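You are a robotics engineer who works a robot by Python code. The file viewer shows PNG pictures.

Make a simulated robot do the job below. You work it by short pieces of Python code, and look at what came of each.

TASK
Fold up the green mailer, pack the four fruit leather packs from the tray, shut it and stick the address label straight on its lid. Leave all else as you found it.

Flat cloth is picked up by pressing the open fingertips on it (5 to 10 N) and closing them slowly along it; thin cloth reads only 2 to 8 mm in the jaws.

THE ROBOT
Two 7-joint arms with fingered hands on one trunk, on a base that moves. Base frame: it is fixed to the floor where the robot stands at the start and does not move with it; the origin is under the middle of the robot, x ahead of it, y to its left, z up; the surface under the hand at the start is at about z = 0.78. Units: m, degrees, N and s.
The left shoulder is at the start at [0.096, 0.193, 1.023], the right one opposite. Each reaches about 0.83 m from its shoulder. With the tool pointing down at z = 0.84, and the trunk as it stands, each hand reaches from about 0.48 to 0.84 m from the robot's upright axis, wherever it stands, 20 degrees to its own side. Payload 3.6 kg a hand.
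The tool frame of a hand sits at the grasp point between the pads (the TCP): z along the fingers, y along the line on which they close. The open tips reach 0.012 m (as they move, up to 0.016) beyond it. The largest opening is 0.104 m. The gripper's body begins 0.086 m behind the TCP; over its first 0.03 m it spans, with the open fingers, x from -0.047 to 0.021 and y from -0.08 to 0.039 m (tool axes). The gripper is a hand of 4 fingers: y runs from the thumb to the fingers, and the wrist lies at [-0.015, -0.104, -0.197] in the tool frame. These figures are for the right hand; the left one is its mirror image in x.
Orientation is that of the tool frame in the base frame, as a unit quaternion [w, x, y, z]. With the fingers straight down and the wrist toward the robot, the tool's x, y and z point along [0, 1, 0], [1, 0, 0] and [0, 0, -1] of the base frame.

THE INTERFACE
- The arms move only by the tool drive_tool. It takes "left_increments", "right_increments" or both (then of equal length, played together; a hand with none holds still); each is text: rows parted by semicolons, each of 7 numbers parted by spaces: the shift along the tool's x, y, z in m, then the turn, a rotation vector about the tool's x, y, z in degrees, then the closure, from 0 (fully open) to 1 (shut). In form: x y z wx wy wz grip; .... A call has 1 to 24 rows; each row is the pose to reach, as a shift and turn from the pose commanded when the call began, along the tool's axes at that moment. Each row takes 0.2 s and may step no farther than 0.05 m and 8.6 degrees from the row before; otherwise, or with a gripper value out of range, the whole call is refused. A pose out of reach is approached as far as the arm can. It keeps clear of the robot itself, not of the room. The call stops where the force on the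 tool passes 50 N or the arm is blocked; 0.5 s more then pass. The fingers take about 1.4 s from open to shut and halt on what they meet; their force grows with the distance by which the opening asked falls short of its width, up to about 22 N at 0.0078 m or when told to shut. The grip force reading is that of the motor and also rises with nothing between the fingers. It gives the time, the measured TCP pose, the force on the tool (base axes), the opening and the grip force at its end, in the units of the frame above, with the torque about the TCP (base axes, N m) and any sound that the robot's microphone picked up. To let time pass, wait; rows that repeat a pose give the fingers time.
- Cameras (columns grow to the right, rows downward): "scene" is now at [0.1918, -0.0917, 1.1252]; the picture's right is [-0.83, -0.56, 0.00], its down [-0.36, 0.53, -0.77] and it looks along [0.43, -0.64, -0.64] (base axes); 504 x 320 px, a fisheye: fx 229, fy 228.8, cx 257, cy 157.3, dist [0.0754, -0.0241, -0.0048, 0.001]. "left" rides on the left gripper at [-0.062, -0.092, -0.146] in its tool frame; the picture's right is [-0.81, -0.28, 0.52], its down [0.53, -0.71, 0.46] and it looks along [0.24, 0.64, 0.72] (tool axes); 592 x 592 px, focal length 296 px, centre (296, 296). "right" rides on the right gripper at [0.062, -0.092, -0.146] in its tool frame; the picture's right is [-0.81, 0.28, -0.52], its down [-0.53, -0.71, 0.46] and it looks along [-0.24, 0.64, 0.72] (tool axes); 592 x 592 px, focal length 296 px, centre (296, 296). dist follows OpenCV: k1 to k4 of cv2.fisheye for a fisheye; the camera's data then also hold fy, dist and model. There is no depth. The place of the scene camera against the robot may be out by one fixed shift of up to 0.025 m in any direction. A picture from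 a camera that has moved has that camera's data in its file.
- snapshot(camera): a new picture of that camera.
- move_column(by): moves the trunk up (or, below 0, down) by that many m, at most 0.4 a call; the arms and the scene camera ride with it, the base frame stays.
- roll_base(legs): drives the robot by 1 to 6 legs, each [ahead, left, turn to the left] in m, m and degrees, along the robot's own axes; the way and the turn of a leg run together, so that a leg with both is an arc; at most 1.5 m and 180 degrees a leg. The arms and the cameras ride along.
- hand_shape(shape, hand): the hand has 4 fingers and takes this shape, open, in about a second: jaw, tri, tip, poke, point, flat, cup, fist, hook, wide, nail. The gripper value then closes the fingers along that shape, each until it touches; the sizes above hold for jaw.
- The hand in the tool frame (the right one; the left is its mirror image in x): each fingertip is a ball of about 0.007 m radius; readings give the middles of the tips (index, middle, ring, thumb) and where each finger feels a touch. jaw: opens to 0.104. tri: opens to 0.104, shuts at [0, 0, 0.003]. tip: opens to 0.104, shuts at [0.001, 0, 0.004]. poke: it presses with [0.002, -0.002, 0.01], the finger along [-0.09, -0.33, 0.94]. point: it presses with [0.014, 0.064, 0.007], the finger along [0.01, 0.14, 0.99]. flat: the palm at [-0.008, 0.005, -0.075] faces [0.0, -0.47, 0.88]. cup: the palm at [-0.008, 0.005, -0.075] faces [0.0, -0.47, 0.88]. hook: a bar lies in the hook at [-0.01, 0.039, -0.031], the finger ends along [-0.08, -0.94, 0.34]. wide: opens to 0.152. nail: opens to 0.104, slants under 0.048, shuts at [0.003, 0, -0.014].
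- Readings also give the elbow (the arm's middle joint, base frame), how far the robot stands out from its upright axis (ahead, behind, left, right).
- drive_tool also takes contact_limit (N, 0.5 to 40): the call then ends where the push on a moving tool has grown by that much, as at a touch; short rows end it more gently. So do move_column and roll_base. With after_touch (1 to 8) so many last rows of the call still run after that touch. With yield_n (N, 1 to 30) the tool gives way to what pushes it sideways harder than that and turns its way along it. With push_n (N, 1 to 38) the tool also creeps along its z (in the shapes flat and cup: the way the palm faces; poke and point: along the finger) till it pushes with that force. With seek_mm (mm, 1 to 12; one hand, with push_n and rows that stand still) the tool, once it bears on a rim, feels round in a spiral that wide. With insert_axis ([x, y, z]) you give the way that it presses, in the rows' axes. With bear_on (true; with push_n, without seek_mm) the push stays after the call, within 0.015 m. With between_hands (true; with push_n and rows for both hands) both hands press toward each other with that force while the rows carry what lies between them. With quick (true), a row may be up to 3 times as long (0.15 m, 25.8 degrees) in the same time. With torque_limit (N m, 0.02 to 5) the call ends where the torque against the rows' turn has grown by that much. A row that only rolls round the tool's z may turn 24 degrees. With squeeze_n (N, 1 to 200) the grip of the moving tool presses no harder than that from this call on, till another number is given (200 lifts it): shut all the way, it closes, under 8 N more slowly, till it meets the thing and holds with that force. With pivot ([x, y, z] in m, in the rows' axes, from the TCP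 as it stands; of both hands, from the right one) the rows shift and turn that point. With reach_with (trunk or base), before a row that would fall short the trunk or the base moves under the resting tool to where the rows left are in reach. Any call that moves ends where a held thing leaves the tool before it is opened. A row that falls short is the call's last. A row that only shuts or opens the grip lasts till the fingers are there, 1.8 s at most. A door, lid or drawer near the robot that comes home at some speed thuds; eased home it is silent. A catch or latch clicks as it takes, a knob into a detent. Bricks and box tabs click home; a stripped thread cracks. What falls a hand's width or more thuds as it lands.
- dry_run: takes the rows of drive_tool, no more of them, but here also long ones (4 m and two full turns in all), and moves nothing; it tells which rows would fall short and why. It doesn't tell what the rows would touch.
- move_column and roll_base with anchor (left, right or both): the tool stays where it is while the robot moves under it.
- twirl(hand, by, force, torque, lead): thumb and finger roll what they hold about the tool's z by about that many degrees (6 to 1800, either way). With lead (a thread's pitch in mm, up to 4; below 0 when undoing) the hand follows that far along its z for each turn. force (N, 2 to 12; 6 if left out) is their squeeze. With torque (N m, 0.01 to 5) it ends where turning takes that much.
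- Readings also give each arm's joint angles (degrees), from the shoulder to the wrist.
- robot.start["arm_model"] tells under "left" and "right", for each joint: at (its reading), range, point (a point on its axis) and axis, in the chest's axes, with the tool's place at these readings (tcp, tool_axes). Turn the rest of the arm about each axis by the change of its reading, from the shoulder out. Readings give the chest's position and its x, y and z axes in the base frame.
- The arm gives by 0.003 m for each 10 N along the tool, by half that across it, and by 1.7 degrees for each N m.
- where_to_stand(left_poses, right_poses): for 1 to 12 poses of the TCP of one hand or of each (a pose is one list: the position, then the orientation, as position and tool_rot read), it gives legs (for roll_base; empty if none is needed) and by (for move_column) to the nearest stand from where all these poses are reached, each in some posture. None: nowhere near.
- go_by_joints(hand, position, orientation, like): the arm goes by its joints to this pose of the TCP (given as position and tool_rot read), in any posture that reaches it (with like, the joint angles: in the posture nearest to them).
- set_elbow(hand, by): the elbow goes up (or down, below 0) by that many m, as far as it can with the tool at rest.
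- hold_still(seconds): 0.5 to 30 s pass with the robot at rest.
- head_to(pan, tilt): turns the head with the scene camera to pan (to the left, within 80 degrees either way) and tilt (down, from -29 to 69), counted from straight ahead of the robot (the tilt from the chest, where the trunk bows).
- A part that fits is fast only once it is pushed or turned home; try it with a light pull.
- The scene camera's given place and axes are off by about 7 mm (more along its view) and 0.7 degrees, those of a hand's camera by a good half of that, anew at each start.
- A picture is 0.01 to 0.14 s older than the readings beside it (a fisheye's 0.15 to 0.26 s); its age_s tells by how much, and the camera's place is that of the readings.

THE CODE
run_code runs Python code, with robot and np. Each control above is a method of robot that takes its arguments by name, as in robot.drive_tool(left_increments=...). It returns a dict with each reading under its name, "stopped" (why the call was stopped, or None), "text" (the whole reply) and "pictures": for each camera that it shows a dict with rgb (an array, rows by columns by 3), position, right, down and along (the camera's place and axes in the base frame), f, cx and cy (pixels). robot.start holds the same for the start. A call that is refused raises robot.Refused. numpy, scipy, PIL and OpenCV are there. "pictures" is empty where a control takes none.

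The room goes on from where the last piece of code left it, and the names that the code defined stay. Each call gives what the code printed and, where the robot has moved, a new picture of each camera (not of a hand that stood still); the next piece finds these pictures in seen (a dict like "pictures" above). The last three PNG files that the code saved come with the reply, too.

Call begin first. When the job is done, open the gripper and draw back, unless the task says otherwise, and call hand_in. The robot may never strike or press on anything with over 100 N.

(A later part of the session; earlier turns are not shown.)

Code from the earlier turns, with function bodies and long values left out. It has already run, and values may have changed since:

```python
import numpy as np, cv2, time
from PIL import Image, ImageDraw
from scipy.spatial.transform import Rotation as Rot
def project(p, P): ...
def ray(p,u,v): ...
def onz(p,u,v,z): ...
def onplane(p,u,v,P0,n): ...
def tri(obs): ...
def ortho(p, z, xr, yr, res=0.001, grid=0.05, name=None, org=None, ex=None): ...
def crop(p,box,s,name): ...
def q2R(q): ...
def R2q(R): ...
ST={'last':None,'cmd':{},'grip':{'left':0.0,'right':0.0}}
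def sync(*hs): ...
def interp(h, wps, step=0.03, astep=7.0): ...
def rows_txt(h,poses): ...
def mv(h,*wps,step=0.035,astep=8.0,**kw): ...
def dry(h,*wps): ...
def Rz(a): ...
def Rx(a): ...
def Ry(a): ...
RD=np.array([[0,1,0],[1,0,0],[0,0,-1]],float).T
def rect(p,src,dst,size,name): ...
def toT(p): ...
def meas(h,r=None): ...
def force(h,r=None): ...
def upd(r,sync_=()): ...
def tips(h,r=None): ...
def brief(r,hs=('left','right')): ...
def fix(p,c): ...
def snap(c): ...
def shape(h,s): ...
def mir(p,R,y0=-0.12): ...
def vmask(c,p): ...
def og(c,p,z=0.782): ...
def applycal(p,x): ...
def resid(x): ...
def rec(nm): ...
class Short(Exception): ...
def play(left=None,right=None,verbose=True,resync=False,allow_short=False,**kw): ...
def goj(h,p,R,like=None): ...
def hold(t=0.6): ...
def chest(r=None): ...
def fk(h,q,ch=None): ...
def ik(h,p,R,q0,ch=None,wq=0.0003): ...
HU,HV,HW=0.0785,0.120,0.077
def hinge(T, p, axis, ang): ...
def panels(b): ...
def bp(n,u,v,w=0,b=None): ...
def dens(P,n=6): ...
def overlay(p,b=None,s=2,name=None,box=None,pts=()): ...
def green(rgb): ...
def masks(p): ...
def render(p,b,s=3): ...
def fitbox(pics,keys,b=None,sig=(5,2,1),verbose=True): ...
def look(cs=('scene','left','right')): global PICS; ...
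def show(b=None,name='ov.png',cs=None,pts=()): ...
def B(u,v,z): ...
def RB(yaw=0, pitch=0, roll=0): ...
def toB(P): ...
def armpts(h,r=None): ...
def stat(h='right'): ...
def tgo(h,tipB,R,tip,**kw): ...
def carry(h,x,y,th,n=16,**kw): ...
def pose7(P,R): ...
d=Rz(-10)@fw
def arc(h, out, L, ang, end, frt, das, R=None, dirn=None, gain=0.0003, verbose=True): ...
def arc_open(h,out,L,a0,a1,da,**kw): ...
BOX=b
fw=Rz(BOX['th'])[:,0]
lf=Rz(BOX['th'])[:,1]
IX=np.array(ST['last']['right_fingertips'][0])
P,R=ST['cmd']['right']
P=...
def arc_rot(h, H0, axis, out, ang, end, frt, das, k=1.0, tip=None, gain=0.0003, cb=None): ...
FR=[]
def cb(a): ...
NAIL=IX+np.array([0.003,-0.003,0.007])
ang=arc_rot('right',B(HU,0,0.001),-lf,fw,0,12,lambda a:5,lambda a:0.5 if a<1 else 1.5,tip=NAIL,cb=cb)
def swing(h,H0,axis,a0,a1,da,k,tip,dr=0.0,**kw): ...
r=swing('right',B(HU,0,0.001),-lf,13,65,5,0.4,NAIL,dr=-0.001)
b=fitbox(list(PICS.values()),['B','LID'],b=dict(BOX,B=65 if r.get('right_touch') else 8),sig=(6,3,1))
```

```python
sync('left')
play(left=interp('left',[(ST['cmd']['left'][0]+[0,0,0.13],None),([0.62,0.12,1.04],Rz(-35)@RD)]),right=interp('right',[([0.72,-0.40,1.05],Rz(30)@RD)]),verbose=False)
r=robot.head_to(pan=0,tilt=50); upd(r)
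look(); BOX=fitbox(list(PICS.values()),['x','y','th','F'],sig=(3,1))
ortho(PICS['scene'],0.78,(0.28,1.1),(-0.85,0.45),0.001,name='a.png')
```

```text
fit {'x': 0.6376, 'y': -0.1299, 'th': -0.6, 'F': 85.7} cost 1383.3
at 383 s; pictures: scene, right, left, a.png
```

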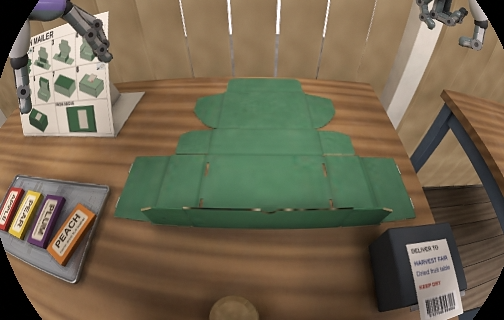

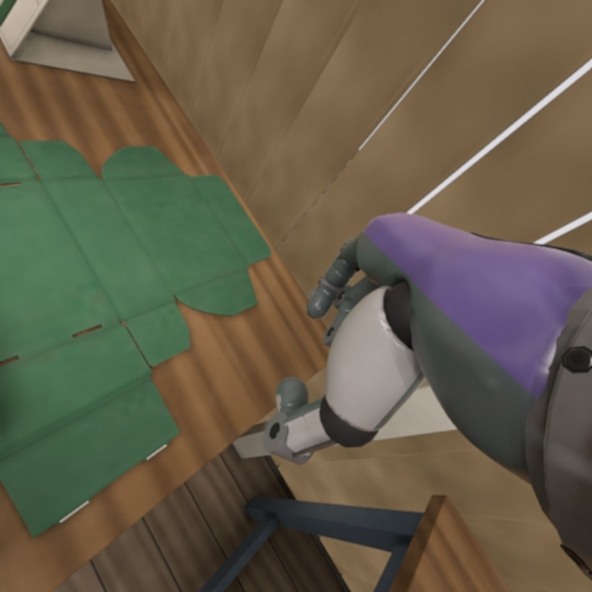

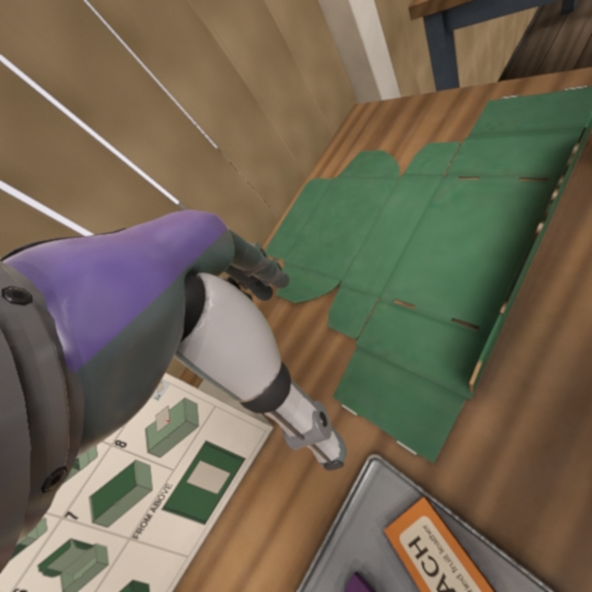

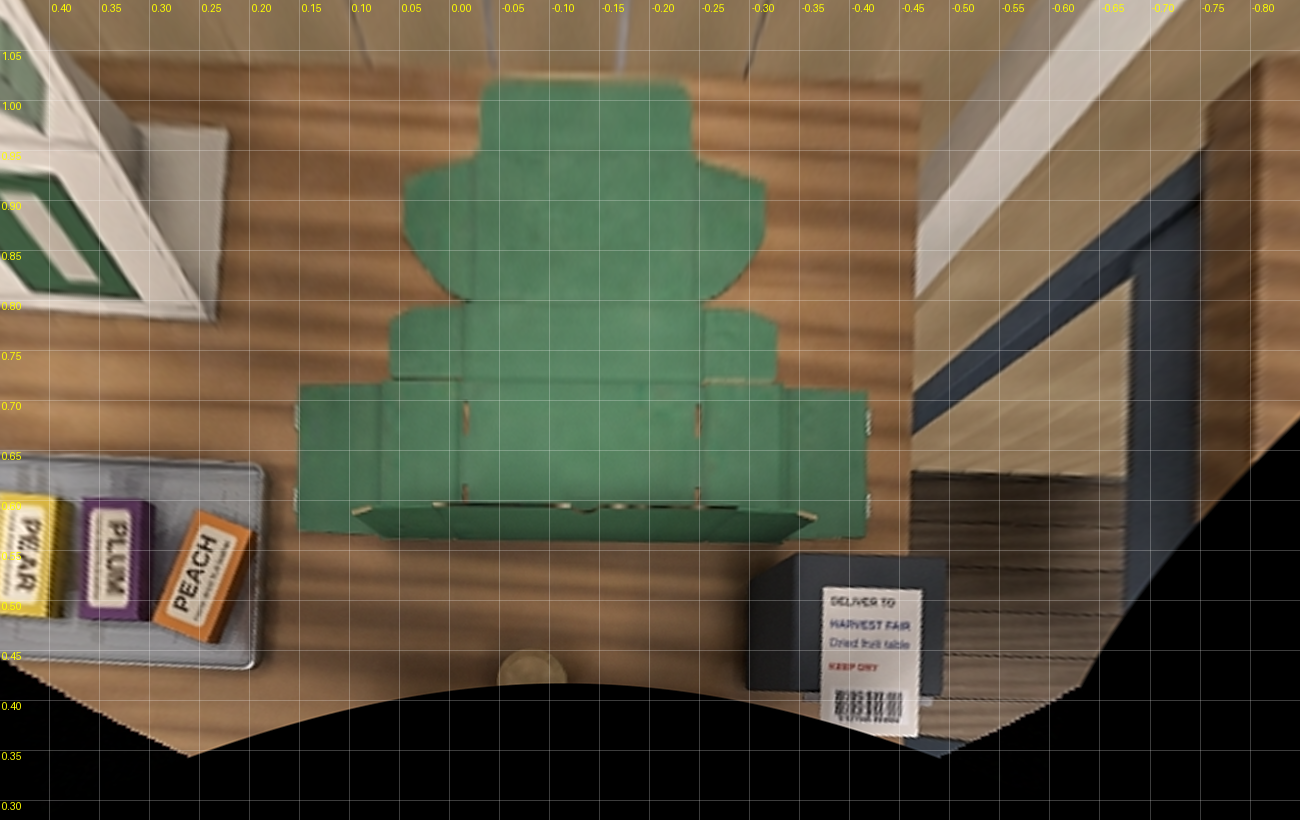

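```python
OBS=[(0.405,0.52,-0.425,-0.298),(0.388,0.448,-0.113,-0.053),(0.43,0.638,0.183,0.55),(0.775,0.98,0.22,0.5),(1.19,1.5,-1,1)]
def clear2d(b):
    pts=np.vstack([dens(P,8) for n,(T,P) in panels(b).items()]); m=9
    for x0,x1,y0,y1 in OBS:
        dx=np.maximum(np.maximum(x0-pts[:,0],pts[:,0]-x1),0); dy=np.maximum(np.maximum(y0-pts[:,1],pts[:,1]-y1),0); m=min(m,np.hypot(dx,dy).min())
    return m
path=[(0.64,-0.13,0),(0.72,-0.10,-8),(0.76,-0.09,-25),(0.775,-0.085,-45),(0.775,-0.10,-60),(0.775,-0.14,-75),(0.77,-0.185,-90)]
for a,c in zip(path[:-1],path[1:]):
    print(c,[round(clear2d(dict(BOX,x=q[0],y=q[1],th=q[2])),3) for q in np.linspace(a,c,5)])
poses=[]
for x,y,th in path:
    poses.append((np.array([x,y,0.835])+Rz(th)@[-0.08,0.035,0],Rz(th)@RD))
print(dry('left',*poses))
```

```text
(0.72, -0.1, -8) [np.float64(0.034), np.float64(0.024), np.float64(0.015), np.float64(0.02), np.float64(0.046)]
(0.76, -0.09, -25) [np.float64(0.046), np.float64(0.041), np.float64(0.033), np.float64(0.026), np.float64(0.027)]
(0.775, -0.085, -45) [np.float64(0.027), np.float64(0.031), np.float64(0.037), np.float64(0.045), np.float64(0.052)]
(0.775, -0.1, -60) [np.float64(0.052), np.float64(0.051), np.float64(0.049), np.float64(0.046), np.float64(0.042)]
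(0.775, -0.14, -75) [np.float64(0.042), np.float64(0.033), np.float64(0.025), np.float64(0.017), np.float64(0.017)]
(0.77, -0.185, -90) [np.float64(0.017), np.float64(0.022), np.float64(0.028), np.float64(0.034), np.float64(0.04)]
left hand would fall short: row 1, 2 (row 1: joint 4 at its end (1 is at the shoulder); short by 0.17 m and 20.0 degrees; another posture of the arm reaches the last pose; with reach_with the robot looks for a place from which the rows are in reach)
left fingertips at the last pose, as now bent (base frame): [[0.676, -0.456, 0.819], [0.692, -0.462, 0.818], [0.706, -0.469, 0.821], [0.727, -0.349, 0.822]]
at 383 s; pictures: scene
```

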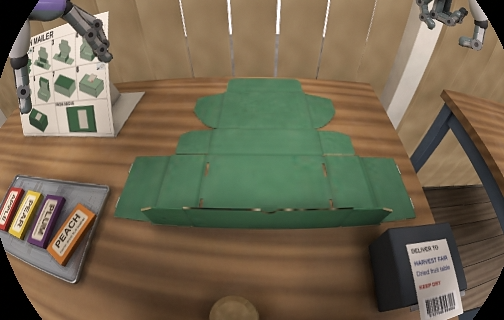

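```python
r=robot.roll_base(legs=[[-0.08,0,0]]); upd(r,('left','right')); print(r['stopped'],r['robot x, y, heading'],chest()[0])
look(); BOX=fitbox(list(PICS.values()),['x','y','th','F'],sig=(3,1))
path=[(0.64,-0.13,0),(0.70,-0.125,-2),(0.735,-0.105,-10),(0.765,-0.09,-25),(0.775,-0.085,-45),(0.775,-0.10,-60),(0.778,-0.13,-75),(0.77,-0.19,-90)]
print([round(min(clear2d(dict(BOX,x=q[0],y=q[1],th=q[2])) for q in np.linspace(a,c,5)),3) for a,c in zip(path[:-1],path[1:])])
uw=-HU-0.055/np.tan(np.radians(BOX['F']))
mv('left',(B(uw,0.035,0.16),RB(0,0),0.55),(B(uw,0.035,0.11),RB(0,0),0.55))
mv('left',(B(uw,0.035,0.055),RB(0,0)),verbose=False)
r=mv('left',(None,None,1.0),squeeze_n=15); hold(0.6)
```

```text
None [0.0529, -0.1524, -22.3] [ 0.18267327 -0.11959781  1.0741    ]
fit {'x': 0.639, 'y': -0.1306, 'th': -0.6, 'F': 90.2} cost 1527.5
[np.float64(0.027), np.float64(0.027), np.float64(0.027), np.float64(0.027), np.float64(0.042), np.float64(0.024), np.float64(0.027)]
t=387.0 stopped=None
 left: p=[ 0.5616 -0.0959  0.8909] F=[0.6 0.2 0.6] gap=0.0448 gf=0.0 q=[127, 31, -86, 132, 58, -98, 96]
  left err mm [ 0.6 -1.   0.9] deg 0.4
t=390.1 stopped=None
 left: p=[ 0.56   -0.0946  0.8344] F=[-0.4  0.1 -0.3] gap=0.0008 gf=14.4 q=[120, 31, -91, 132, 47, -96, 98]
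 left_mean force: [-0.07, 0.14, -0.05]
 left_touch: [[-0.0062, -0.0009, 0.004], [0.0108, -0.0005, 0.0036], [0.0284, -0.0008, 0.0006], [-0.0005, -0.004, 0.0017]]
 right_mean force: [0.18, -0.07, 0.02]
  left err mm [-1.   0.3 -0.6] deg 0.4
at 391 s; pictures: scene, right, left
```

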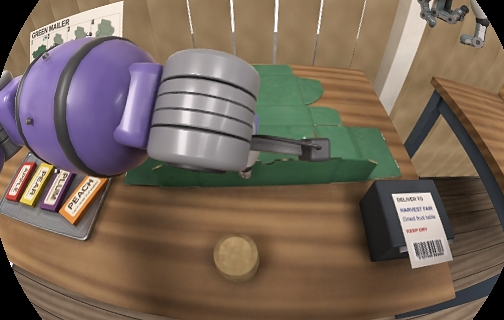

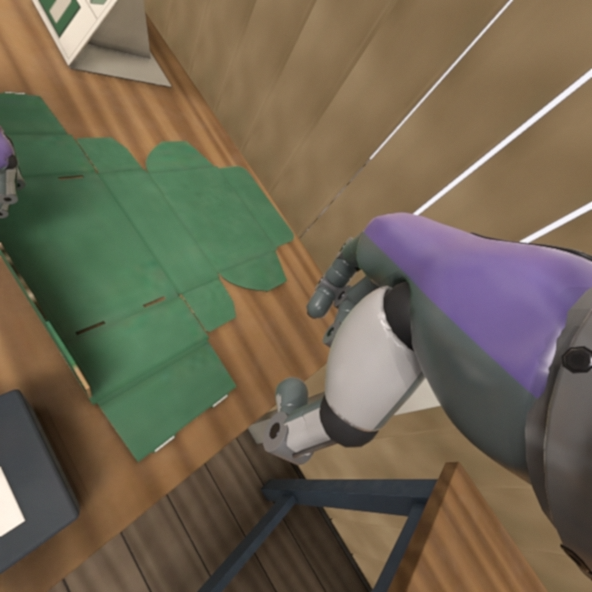

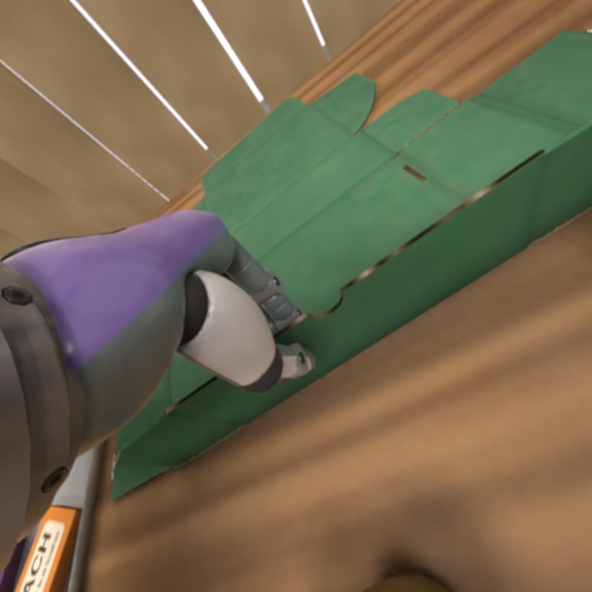

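```python
for x,y,th in path[1:5]:
    carry('left',x,y,th,n=7,verbose=False)
brief(ST['last'],('left',))
r=robot.roll_base(legs=[[0.08,0,0]],anchor='left'); upd(r,('right',)); brief(r,('left',)); print(r['robot x, y, heading'])
look(); b=fitbox(list(PICS.values()),['x','y','th'],sig=(8,3,1)); show(b); print(clear2d(b))
```

```text
t=397.9 stopped=None
 left: p=[ 0.7427 -0.0052  0.8351] F=[ 0.3 -0.1  0. ] gap=0.0 gf=15.0 q=[120, 41, -87, 85, 87, -52, -2]
 left_touch: [[-0.0072, 0.0025, 0.0042], [0.0098, -0.0019, 0.003], [0.024, -0.0062, -0.0008], [0.0013, -0.0034, 0.0021]]
t=400.4 stopped=None
 left: p=[ 0.7422 -0.0049  0.8351] F=[ 0.3  0.1 -0.4] gap=0.0 gf=15.3 q=[120, 52, -89, 107, 78, -52, 14]
 left_touch: [[-0.0072, 0.0004, 0.0043], [0.0097, -0.0017, 0.0041], [0.025, -0.0041, -0.0012], [0.0011, -0.0039, 0.0032]]
[0.126, -0.1818, -22.4]
fit {'x': 0.783, 'y': -0.0813, 'th': -37.3} cost 843.4
0.035707792247311354
at 400 s; pictures: scene, right, left, ov.png
```

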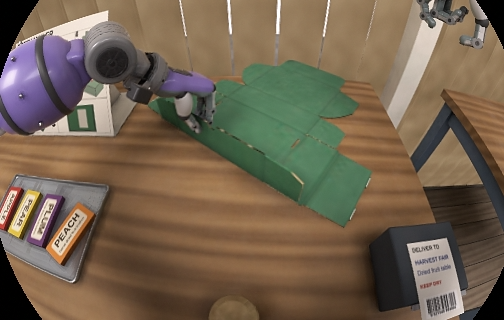

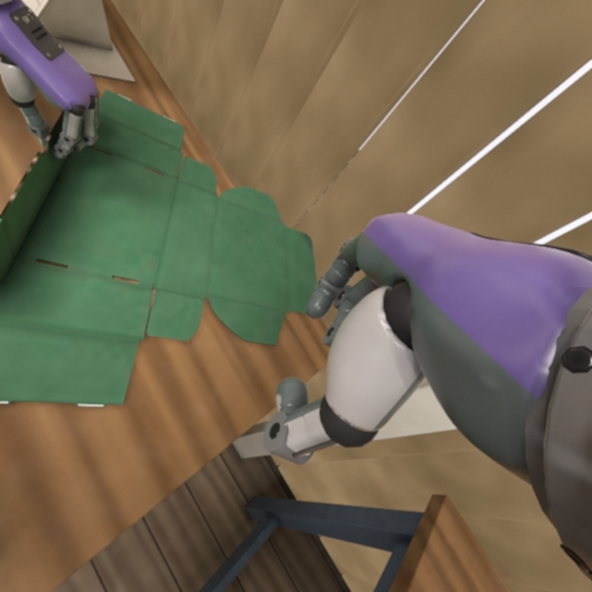

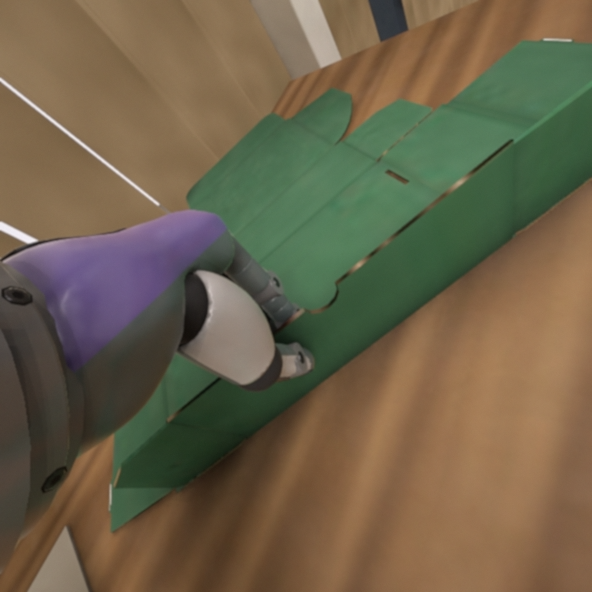

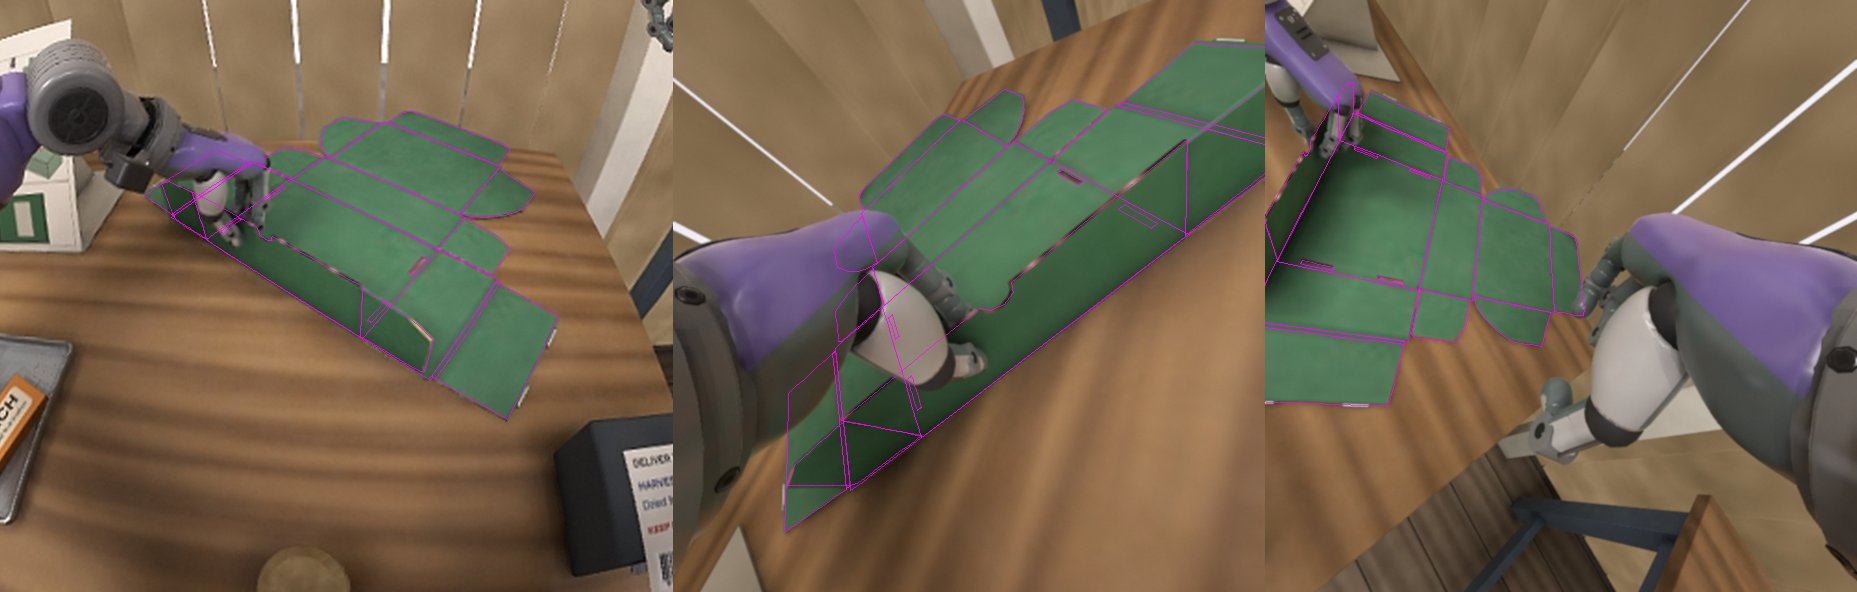

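```python
BOX=b
for x,y,th in [(0.778,-0.09,-52),(0.778,-0.105,-66),(0.778,-0.13,-80),(0.772,-0.16,-90),(0.77,-0.195,-90)]:
    carry('left',x,y,th,n=7,verbose=False,squeeze_n=22)
    look(('scene','right')); BOX=fitbox(list(PICS.values()),['x','y','th'],sig=(6,3,1)); print(round(clear2d(BOX),3),force('left'))
look(); show()
```

```text
fit {'x': 0.7853, 'y': -0.0873, 'th': -47.6} cost 273.9
0.059 [ 0.82877193 -0.95558207 -0.3       ]
fit {'x': 0.783, 'y': -0.1051, 'th': -62.7} cost 373.2
0.043 [ 1.46892179 -0.14922721  0.2       ]
fit {'x': 0.7745, 'y': -0.1298, 'th': -83.1} cost 440.2
0.041 [-0.12409049 -0.48435684 -0.2       ]
fit {'x': 0.7718, 'y': -0.1584, 'th': -90.6} cost 406.2
0.045 [ 0.33784928 -0.29301513 -0.1       ]
fit {'x': 0.764, 'y': -0.1922, 'th': -94.3} cost 412.6
0.042 [ 0.27716386  0.11480503 -0.9       ]
at 409 s; pictures: scene, left, ov.png
```

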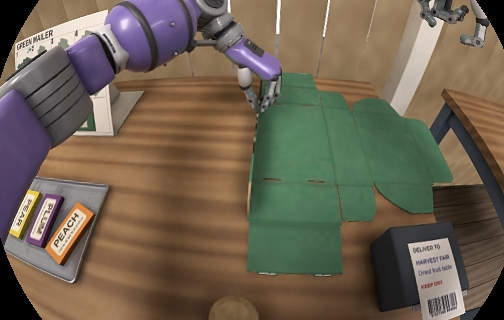

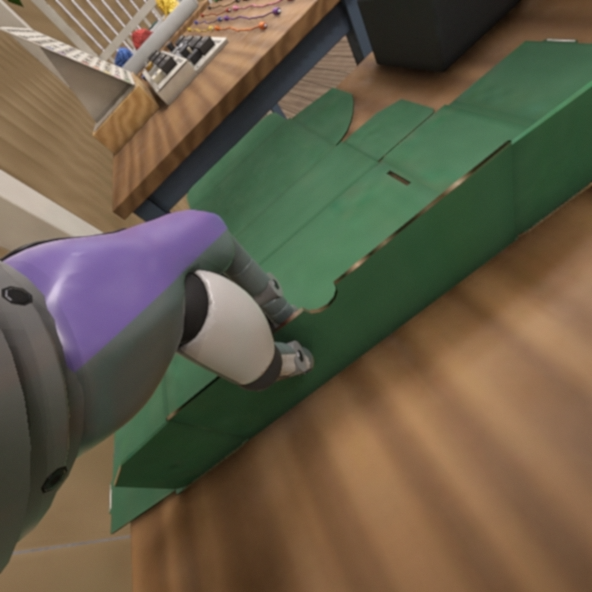

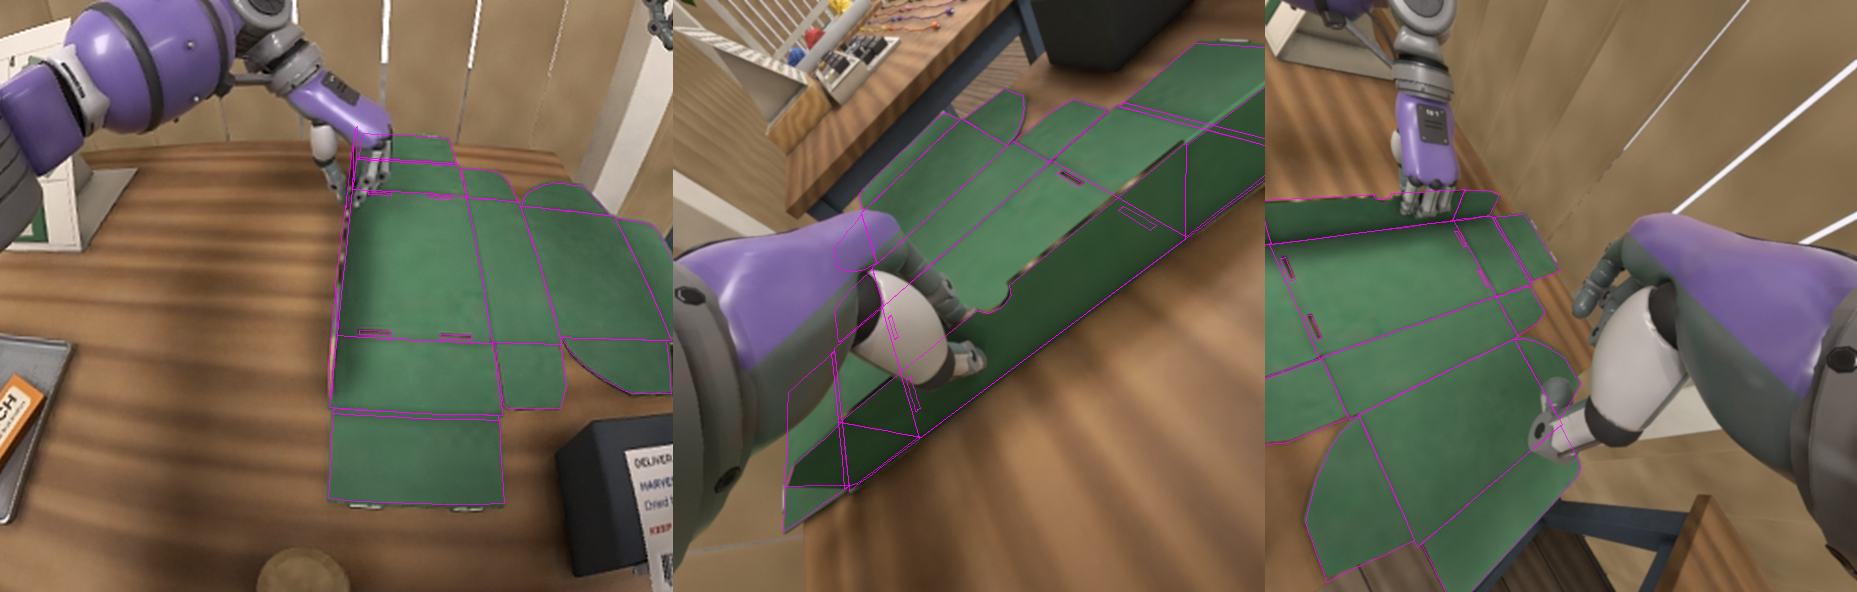

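```python
lib7 = r'''
def seg(a,b,ra,rb,n=4): return [(np.array(a)+(np.array(b)-np.array(a))*t,ra+(rb-ra)*t) for t in np.linspace(0,1,n)]
TIPS={'poke':[[0.0022,0.0015,0.0035],[-0.0086,-0.004,-0.0472],[-0.0249,-0.0063,-0.0562],[0.0057,-0.0027,-0.0412]],
 'point':[[0.0145,0.0613,0.0004],[-0.0095,-0.0074,-0.058],[-0.0255,-0.0095,-0.0617],[0.0173,0.0308,-0.0274]],
 'nail':[[-0.0005,0.0327,-0.0114],[-0.0088,-0.0029,-0.0473],[-0.0248,-0.0072,-0.055],[0.0001,-0.0341,-0.012]]}
def handsph(h,shp,g=0.0):
    S=[(np.array([-0.015,-0.104,-0.197]),0.052),(np.array([-0.015,-0.062,-0.141]),0.034),(np.array([0.066,-0.101,-0.157]),0.021)]
    S+=seg([0.02,-0.065,-0.145],[0.06,-0.10,-0.16],0.008,0.008,3)
    for x in (0.004,-0.028): S+=seg([x,-0.035,-0.118],[x,0.032,-0.078],0.021,0.015,5)
    def finger(x,tip,curl):
        k=[x,0.036,-0.072]
        if curl: return seg(k,[x,0.030,-0.028],0.009,0.009,4)+seg([x,0.030,-0.028],[x,0.008,-0.028],0.009,0.008,3)+seg([x,0.008,-0.028],tip,0.008,0.007,3)
        ty=tip[1]; m=[(x+tip[0])/2,min(0.058,ty*0.55+0.024),-0.032]
        return seg(k,m,0.009,0.009,4)+seg(m,tip,0.009,0.007,5)
    w=0.007+0.052*(1-g)
    if shp in ('jaw','tri','tip'):
        S+=finger(0.008,[0.004,w,0.003],0)
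        for x in (-0.011,-0.029): S+=finger(x,[x,w,0.003],0) if shp=='jaw' or (shp=='tri' and x>-0.02) else finger(x,[x,-0.004,-0.05],1)
        a=[0,-0.022,-0.092]; m=[0,-0.026-0.022*(1-g),-0.048]; k=[0,-0.02-0.034*(1-g),-0.018]
        S+=seg(a,m,0.02,0.013)+seg(m,k,0.010,0.010)+seg(k,[0,-w,0.002],0.009,0.007,3)
    else:
        T=TIPS[shp]; S+=finger(0.008,T[0],0)+finger(-0.011,T[1],1)+finger(-0.029,T[2],1)
        a=[0,-0.022,-0.092]
        if shp=='nail': S+=seg(a,[0,-0.046,-0.05],0.02,0.013)+seg([0,-0.046,-0.05],[0,-0.054,-0.018],0.01,0.01)+seg([0,-0.054,-0.018],T[3],0.009,0.007,3)
        if shp=='poke': S+=seg(a,[0.006,-0.04,-0.042],0.02,0.013)+seg([0.006,-0.04,-0.042],[0.006,-0.015,-0.022],0.01,0.01)+seg([0.006,-0.015,-0.022],T[3],0.009,0.007,3)
        if shp=='point': S+=seg(a,[0.012,-0.01,-0.035],0.02,0.013)+seg([0.012,-0.01,-0.035],T[3],0.01,0.008)
    C=np.array([s[0] for s in S],float); r=np.array([s[1] for s in S])
    if h=='left': C[:,0]*=-1
    return C,r
def polyd(C,P):
    # distance of points C to planar polygon P
    o=P[0]; n=np.cross(P[1]-P[0],P[-1]-P[0]); n/=np.linalg.norm(n); d=(C-o)@n; Q=C-d[:,None]*n
    e1=(P[1]-P[0])/np.linalg.norm(P[1]-P[0]); e2=np.cross(n,e1); p2=np.stack([(P-o)@e1,(P-o)@e2],1).astype(np.float32)*1000; q2=np.stack([(Q-o)@e1,(Q-o)@e2],1)*1000
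    ins=np.array([cv2.pointPolygonTest(p2,(float(a),float(b)),True) for a,b in q2])/1000
    return np.hypot(d,np.maximum(0,-ins))
def clearance(h,shp,P,R,b=None,g=0.0,skip=('base',),lim=0.012):
    C,r=handsph(h,shp,g); Cw=P+C@R.T; out={}
    for n,(T,Q) in panels(b or BOX).items():
        if n.startswith('slot') or n in skip: continue
        d=polyd(Cw,Q)-r; i=d.argmin()
        if d[i]<lim: out[n]=(round(float(d[i])*1000),np.round(C[i]*1000).astype(int).tolist())
    return out
def handhand(a,b):
    (C1,r1),(C2,r2)=handsph(a[0],a[1]),handsph(b[0],b[1]); A=a[2]+C1@a[3].T; Bb=b[2]+C2@b[3].T
    return float((np.linalg.norm(A[:,None]-Bb[None],axis=2)-r1[:,None]-r2[None]).min())
def drawhand(im,p,s,h,shp,g=0):
    P,R=meas(h); C,r=handsph(h,shp,g); d=ImageDraw.Draw(im,'RGBA')
    for c,rr in zip(P+C@R.T,r):
        a=(project(p,c)+0.5)*s; k=rr/np.linalg.norm(c-p['position'])*p['f']*s; d.ellipse([a[0]-k,a[1]-k,a[0]+k,a[1]+k],outline=(255,255,0,150))
'''
open('lib7.py','w').write(lib7); exec(lib7)
a=overlay(PICS['scene'],s=4); drawhand(a,PICS['scene'],4,'left','jaw',1.0)
c=overlay(PICS['right'],s=3); drawhand(c,PICS['right'],3,'left','jaw',1.0)
Image.fromarray(np.hstack([np.array(a.crop((600,0,1250,520))),np.array(c.crop((250,0,750,520)))])).save('a.png')
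```

```text
at 409 s; pictures: a.png
```

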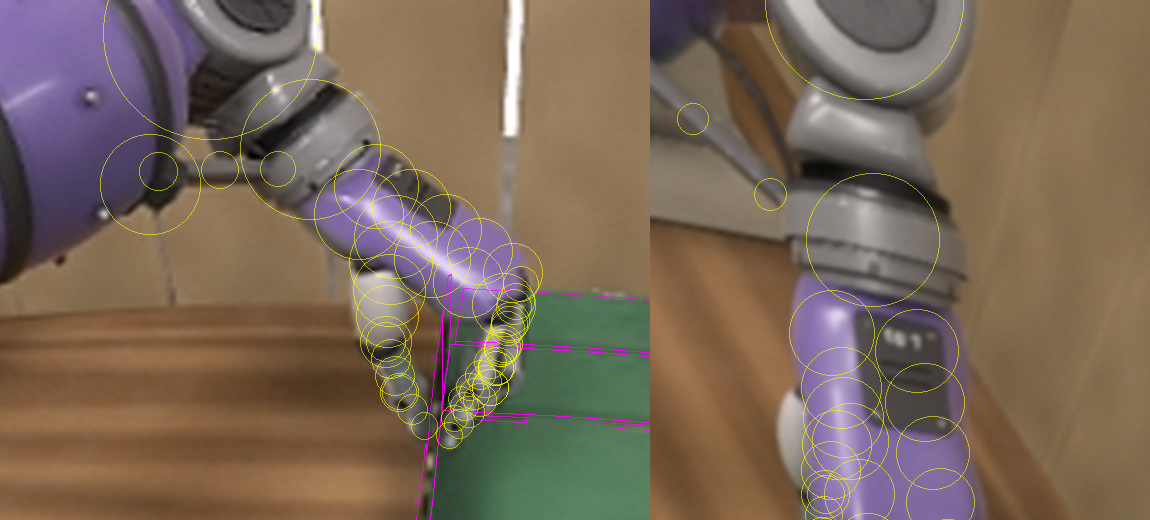

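```python
import itertools
def minclear(h,shp,P,R,PN,g=0.0):
    C,r=handsph(h,shp,g); Cw=P+C@R.T
    return min(float((polyd(Cw,Q)-r).min()) for Q in PN)
bb=dict(BOX,B=126,LID=8,F=90); pn=panels(bb); PN=[pn[n][1] for n in ('F','FL','FR','B','BL','BR','LID','DL','DR','TK')]
PK=np.array([-0.002,0.0,0.0105]); out=[]
for u,v,yaw,pit,rol in itertools.product((-0.03,-0.015,0.0),(-0.13,-0.10,-0.05),(0,20,45,70,90),(0,15),(-15,0,15)):
    R=RB(yaw,pit,rol); P=B(u,v,0.0015)-R@PK
    out.append((round(minclear('left','poke',P,R,PN),3),u,v,yaw,pit,rol))
out.sort(reverse=True)
for o in out[:14]:
    R=RB(*o[3:]); P=B(o[1],o[2],0.0015)-R@PK; q,e1,e2=ik('left',P,R,[110,35,-70,110,60,-80,40]); print(o,np.round(q).astype(int),round(e1,3))
```

```text
(0.003, -0.03, -0.13, 70, 15, 0) [ 89  31 -79 134  13 -85  68] 0.0
(0.002, -0.03, -0.1, 70, 15, 0) [ 90  31 -77 129  15 -81  66] 0.0
(0.001, 0.0, -0.1, 70, 15, -15) [ 83  32 -70 125  21 -66  64] 0.0
(0.001, 0.0, -0.13, 70, 15, -15) [ 81  33 -71 131  18 -69  67] 0.0
(0.0, -0.015, -0.13, 70, 0, -15) [ 92  32 -71 125  41 -75  65] 0.0
(-0.001, -0.015, -0.1, 70, 15, -15) [ 83  35 -69 127  23 -64  63] 0.0
(-0.001, -0.015, -0.13, 70, 15, -15) [ 80  36 -70 132  19 -68  66] 0.0
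(-0.002, -0.015, -0.1, 90, 15, -15) [ 83  27 -74 129   7 -86  83] 0.0
(-0.002, -0.015, -0.13, 90, 15, -15) [ 82  28 -76 134   4 -91  85] 0.0
(-0.002, -0.03, -0.13, 45, 0, -15) [ 95  37 -71 116  65 -61  30] 0.0
(-0.003, -0.015, -0.13, 45, 0, -15) [ 96  34 -72 115  64 -62  32] 0.0
(-0.003, -0.03, -0.1, 45, 0, -15) [ 96  34 -70 109  68 -61  25] 0.0
(-0.004, 0.0, -0.05, 70, 15, -15) [ 86  30 -68 115  27 -60  59] 0.0
(-0.004, -0.015, -0.05, 45, 15, -15) [ 92  35 -68 104  67 -43  15] 0.0
at 409 s; pictures: none, as the robot has not moved
```

```python
mv('left',(None,None,0.55),verbose=False,squeeze_n=200)
mv('left',(ST['cmd']['left'][0]+[0,0,0.09],None),(B(-0.04,-0.10,0.16),RB(70,15)),verbose=False)
shape('left','poke')
look(); BOX=fitbox(list(PICS.values()),['x','y','th','F'],sig=(3,1))
RL=RB(70,15); PL=B(-0.028,-0.10,0.0015)-RL@PK
mv('left',(PL+[0,0,0.10],RL),(PL+[0,0,0.006],RL),verbose=False)
P,R_=ST['cmd']['left']; r=mv('left',*[(P,R_)]*8,push_n=10,bear_on=True,verbose=False); stat('left')
TH=np.array([-0.0004,-0.034,-0.0121])
def forkpose(a,rad=0.279,off=0.009,v=-0.08):
    t=np.clip(a/70,0,1); R=RB(140+30*t,33-20*t); ar=np.radians(a)
    T=B(HU+rad*np.cos(ar)+off*np.sin(ar),v,0.001+rad*np.sin(ar)-off*np.cos(ar)); return T-R@TH,R
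q=ST['last']['right_joint angles']
for a in (-2,0,15,30,50,70,90,110,125):
    P,R=forkpose(a); q,e1,e2=ik('right',P,R,q); pts=fk('right',q)[2]
    print(a,np.round(q).astype(int),round(e1,3),'wrist',np.round(pts[5],2),'elb',np.round(pts[3],2),clearance('right','nail',P,R,dict(BOX,B=max(a,0)),lim=0.003),round(handhand(('left','poke',PL,RL),('right','nail',P,R)),3))
```

```text
fit {'x': 0.7647, 'y': -0.1925, 'th': -94.3, 'F': 92.5} cost 696.8
tips [[-28.6, -102.7, 9.7], [-31.3, -117.1, 51.6]] F [0.  0.  8.6] touch [[-25.4, -98.9, 3.5], None, None, None] 
-2 [ 42  32  37  84  90 -89 -69] 0.0 wrist [ 0.56 -0.67  0.88] elb [ 0.34 -0.49  0.81] {'TK': (-3, [0, -49, -39])} 0.319
0 [ 43  32  37  85  90 -90 -68] 0.0 wrist [ 0.56 -0.67  0.89] elb [ 0.34 -0.5   0.81] {'TK': (-5, [0, -51, -29])} 0.319
15 [ 49  40  32  89  93 -96 -58] 0.0 wrist [ 0.58 -0.66  0.97] elb [ 0.36 -0.52  0.84] {'TK': (-1, [0, -49, -39])} 0.303
30 [  59   45   25   93   96 -101  -48] 0.0 wrist [ 0.6  -0.64  1.05] elb [ 0.39 -0.54  0.88] {'TK': (1, [0, -49, -39])} 0.282
50 [  77   45   10   97   98 -108  -36] 0.0 wrist [ 0.63 -0.57  1.14] elb [ 0.45 -0.54  0.92] {'TK': (2, [0, -34, -12])} 0.245
70 [  94   37   -4   98   97 -112  -25] 0.0 wrist [ 0.66 -0.48  1.2 ] elb [ 0.51 -0.5   0.96] {'TK': (2, [0, -34, -12])} 0.208
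90 [ 100   28  -12  101   91 -108  -15] 0.0 wrist [ 0.67 -0.38  1.22] elb [ 0.54 -0.45  0.97] {'TK': (2, [0, -34, -12])} 0.181
110 [ 101   18  -21  102   82 -102  -10] 0.0 wrist [ 0.67 -0.29  1.21] elb [ 0.56 -0.4   0.97] {'TK': (2, [0, -34, -12])} 0.143
125 [ 99  12 -28 101  74 -96  -9] 0.0 wrist [ 0.68 -0.22  1.18] elb [ 0.57 -0.36  0.95] {'TK': (2, [0, -34, -12])} 0.105
at 419 s; pictures: scene, left
```

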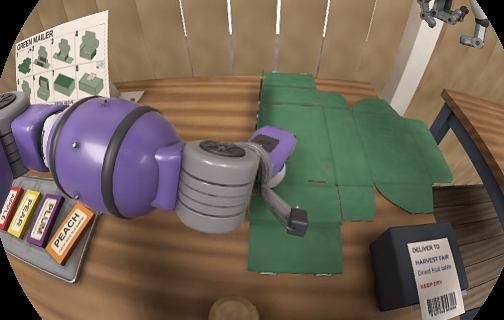

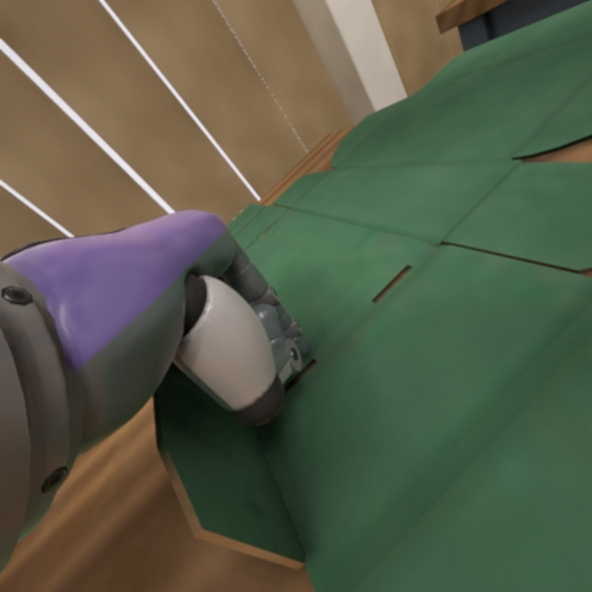

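```python
def forkpose(a,rad=None,off=0.009,v=-0.08):
    t=np.clip(a/70,0,1); R=RB(142+28*t,30-17*t); ar=np.radians(a); rad=rad or 0.286-0.008*np.clip(a/40,0,1)
    T=B(HU+rad*np.cos(ar)+off*np.sin(ar),v,0.001+rad*np.sin(ar)-off*np.cos(ar)); return T-R@TH,R
def elbow(h,zmin):
    z=ST['last'][h+'_elbow'][2]
    if z<zmin:
        r=robot.set_elbow(hand=h,by=float(min(0.15,zmin-z+0.02))); upd(r)
        if any('out of reach' in k for k in r) or r['stopped']: print('elbow:',r['stopped']); sync(h)
    print(h,'arm',np.round(armpts(h)[3:6],3).tolist(),np.round(ST['last'][h+'_joint angles']).astype(int))
P,R=forkpose(-1.2,rad=0.315)
mv('right',(P+[0,0.02,0.17],R,0.5),verbose=False); elbow('right',1.0)
mv('right',(P+[0,0,0.07],R),verbose=False); elbow('right',0.98)
r=robot.head_to(pan=-15,tilt=40); upd(r)
look(); show(pts=[P+R@TH])
```

```text
right arm [[0.283, -0.624, 1.018], [0.371, -0.662, 1.029], [0.563, -0.683, 1.062]] [  8  80  38  90 138 -62 -64]
right arm [[0.287, -0.614, 0.985], [0.371, -0.661, 0.973], [0.562, -0.701, 0.962]] [ 21  75  13  81 141 -61 -80]
at 425 s; pictures: scene, right, ov.png
```

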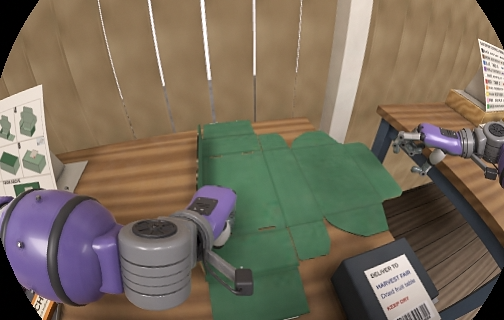

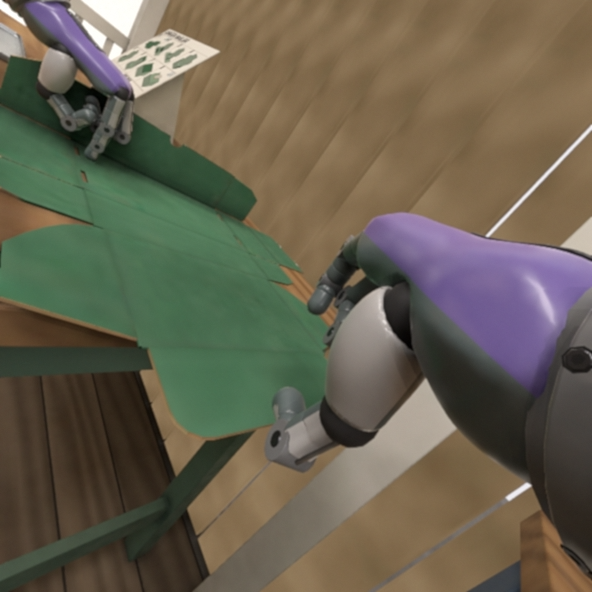

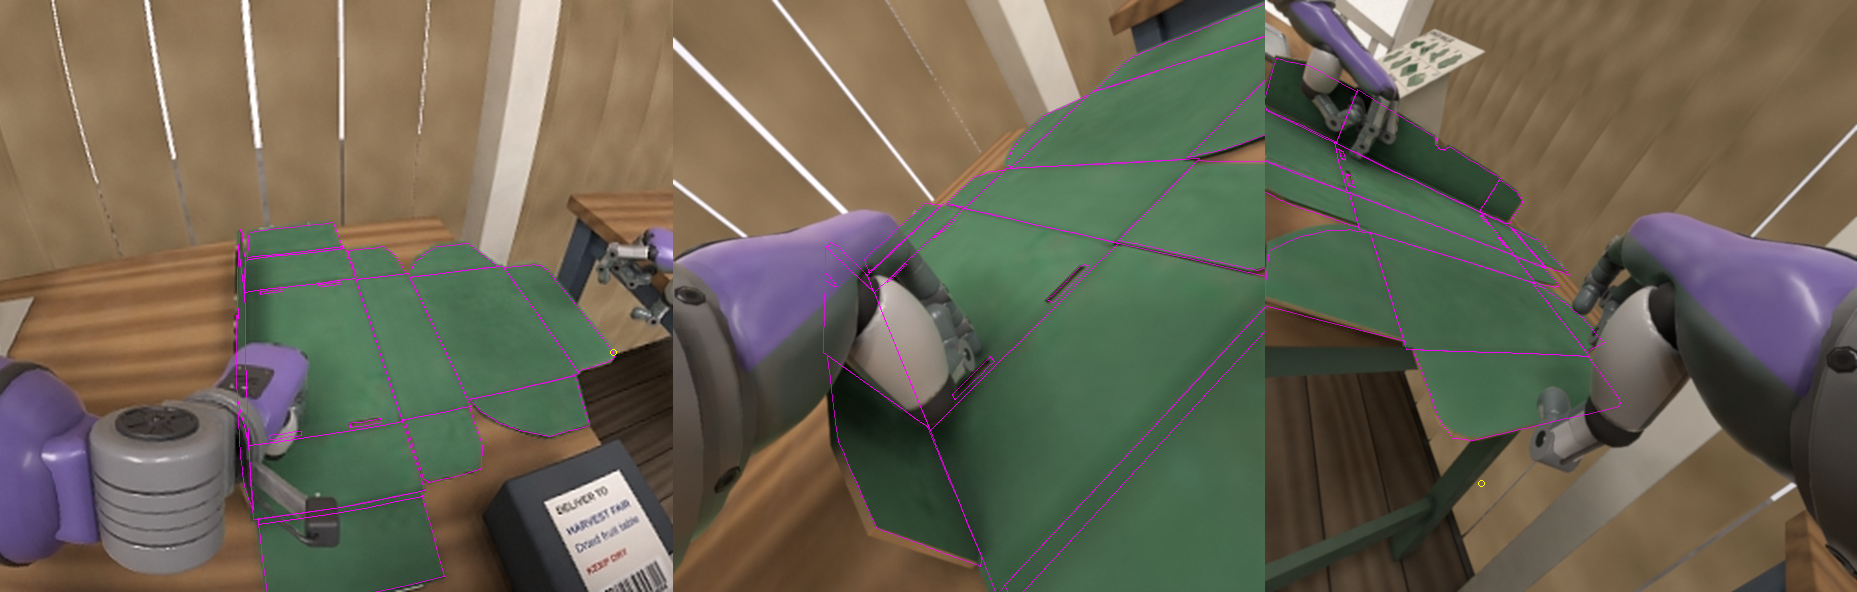

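```python
print(tri([(PICS['scene'],378,106),(PICS['right'],540,511)]))
P,R=forkpose(-0.6,rad=0.315)
r=mv('right',(P,R),step=0.01,contact_limit=4,verbose=False); stat(); print(np.round(armpts('right')[3:6],3))
if not r['stopped']:
    r=mv('right',forkpose(-0.6),step=0.006,verbose=False); stat()
    for a1 in ((0,2,4,6,8,10),(13,16,19,22,26,30)):
        r=play(right=[forkpose(a)+(0.5,) for a in a1],verbose=False); stat(); print(np.round(r['right_joint angles']))
look(); b=fitbox(list(PICS.values()),['x','y','th','B','LID','TK'],b=dict(BOX,B=30),sig=(6,3,1)); show(b)
```

```text
(array([ 1.00300784, -0.76927666,  0.79765233]), [8.035041718642942e-05, 8.035041718688394e-05])
tips [[348.6, -41.5, 22.2], [393.6, -76.8, -9.5]] F [-0.   0.1  0.5] touch None 
[[ 0.297 -0.599  0.938]
 [ 0.377 -0.65   0.917]
 [ 0.564 -0.702  0.896]]
tips [[319.5, -42.6, 19.7], [364.6, -77.9, -11.8]] F [-0.1  0.2  0.4] touch None 
tips [[312.0, -45.8, 71.1], [360.5, -79.1, 42.5]] F [-0.5 -0.7 -0.7] touch [None, None, None, [358.6, -78.6, 48.8]] 
[ 28.  73.   7.  86. 135. -60. -77.]
tips [[269.8, -53.3, 158.9], [325.0, -79.3, 134.6]] F [ 0.3  0.  -0.6] touch [None, None, None, [319.4, -79.7, 140.8]] 
[ 49.  81.  -5.  92. 133. -67. -64.]
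fit {'x': 0.7666, 'y': -0.1935, 'th': -94.8, 'B': 18.8, 'LID': 15.9, 'TK': -0.5} cost 1830.2
at 433 s; pictures: scene, right, ov.png
```

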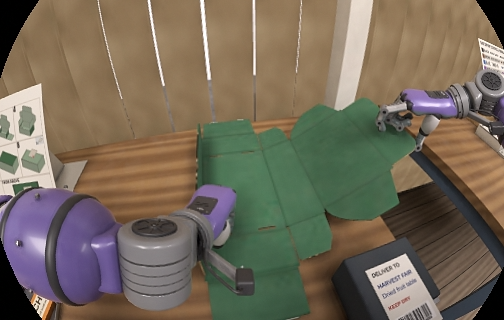

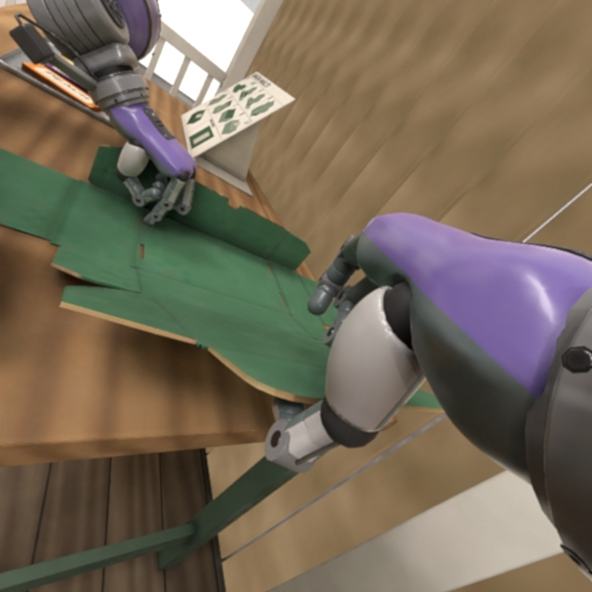

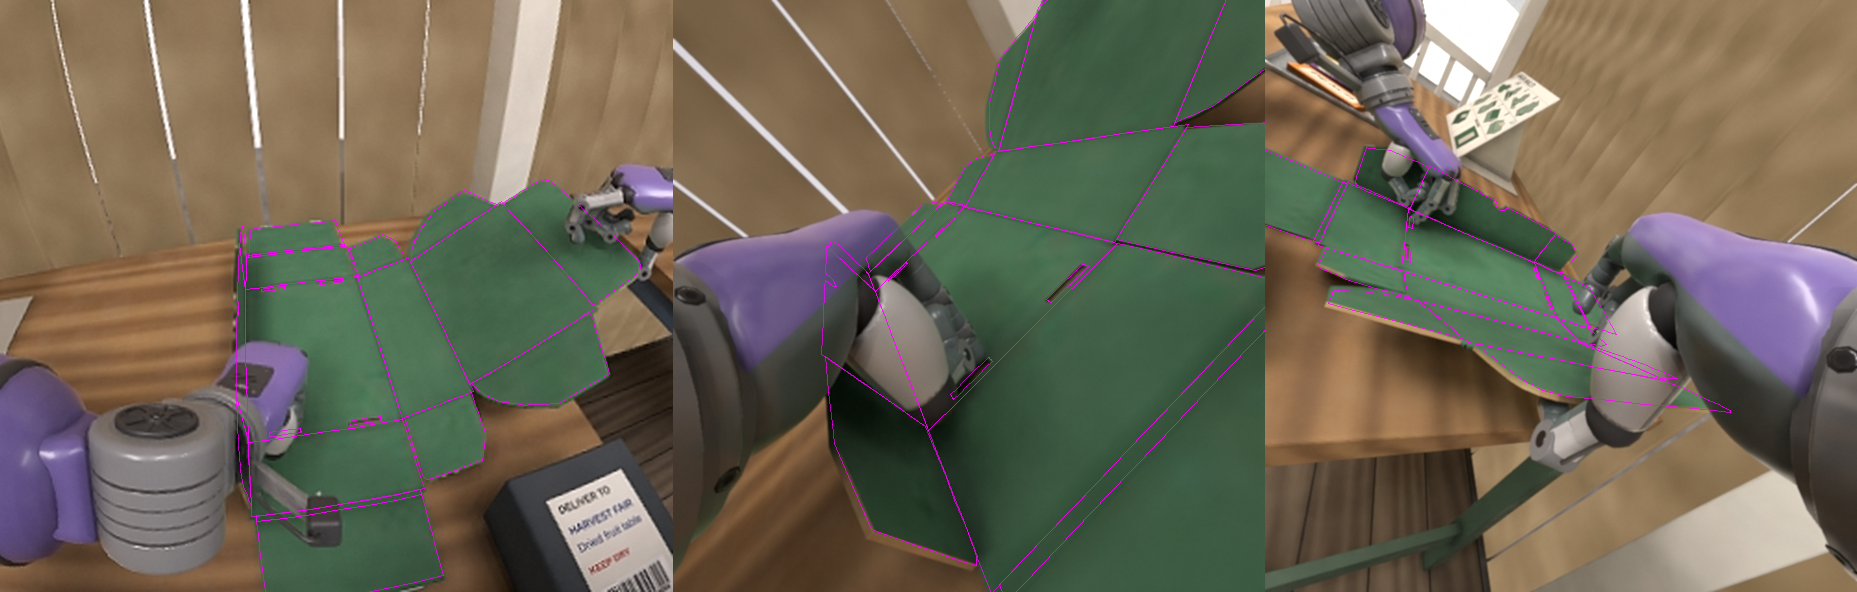

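```python
BOX=b
r=robot.head_to(pan=-5,tilt=30); upd(r)
cur=30
for a1 in (50,70):
    r=play(right=[forkpose(a,rad=0.275)+(0.5,) for a in np.linspace(cur,a1,8)[1:]],verbose=False); stat(); print(np.round(r['right_joint angles'])); 
    look(); BOX=fitbox(list(PICS.values()),['x','y','th','B','LID'],b=dict(BOX,B=BOX['B']+a1-cur),sig=(6,3,1)); cur=a1
    if BOX['LID']>35: break
show()
```

```text
tips [[203.5, -60.7, 225.0], [262.0, -82.0, 205.8]] F [ 0.8  0.6 -1. ] touch [None, None, None, [256.2, -82.4, 210.2]] 
[ 81.  70. -18.  96. 119. -82. -44.]
fit {'x': 0.7668, 'y': -0.1923, 'th': -94.5, 'B': 35.8, 'LID': 18.7} cost 1670.2
tips [[119.7, -67.7, 271.1], [182.5, -79.9, 257.7]] F [ 1.  -0.  -0.6] touch [None, None, None, [175.5, -80.5, 259.7]] 
[102.  56. -28.  97. 112. -92. -32.]
fit {'x': 0.7678, 'y': -0.1909, 'th': -93.9, 'B': 53.1, 'LID': 21.9} cost 1264.9
at 438 s; pictures: scene, right, ov.png
```

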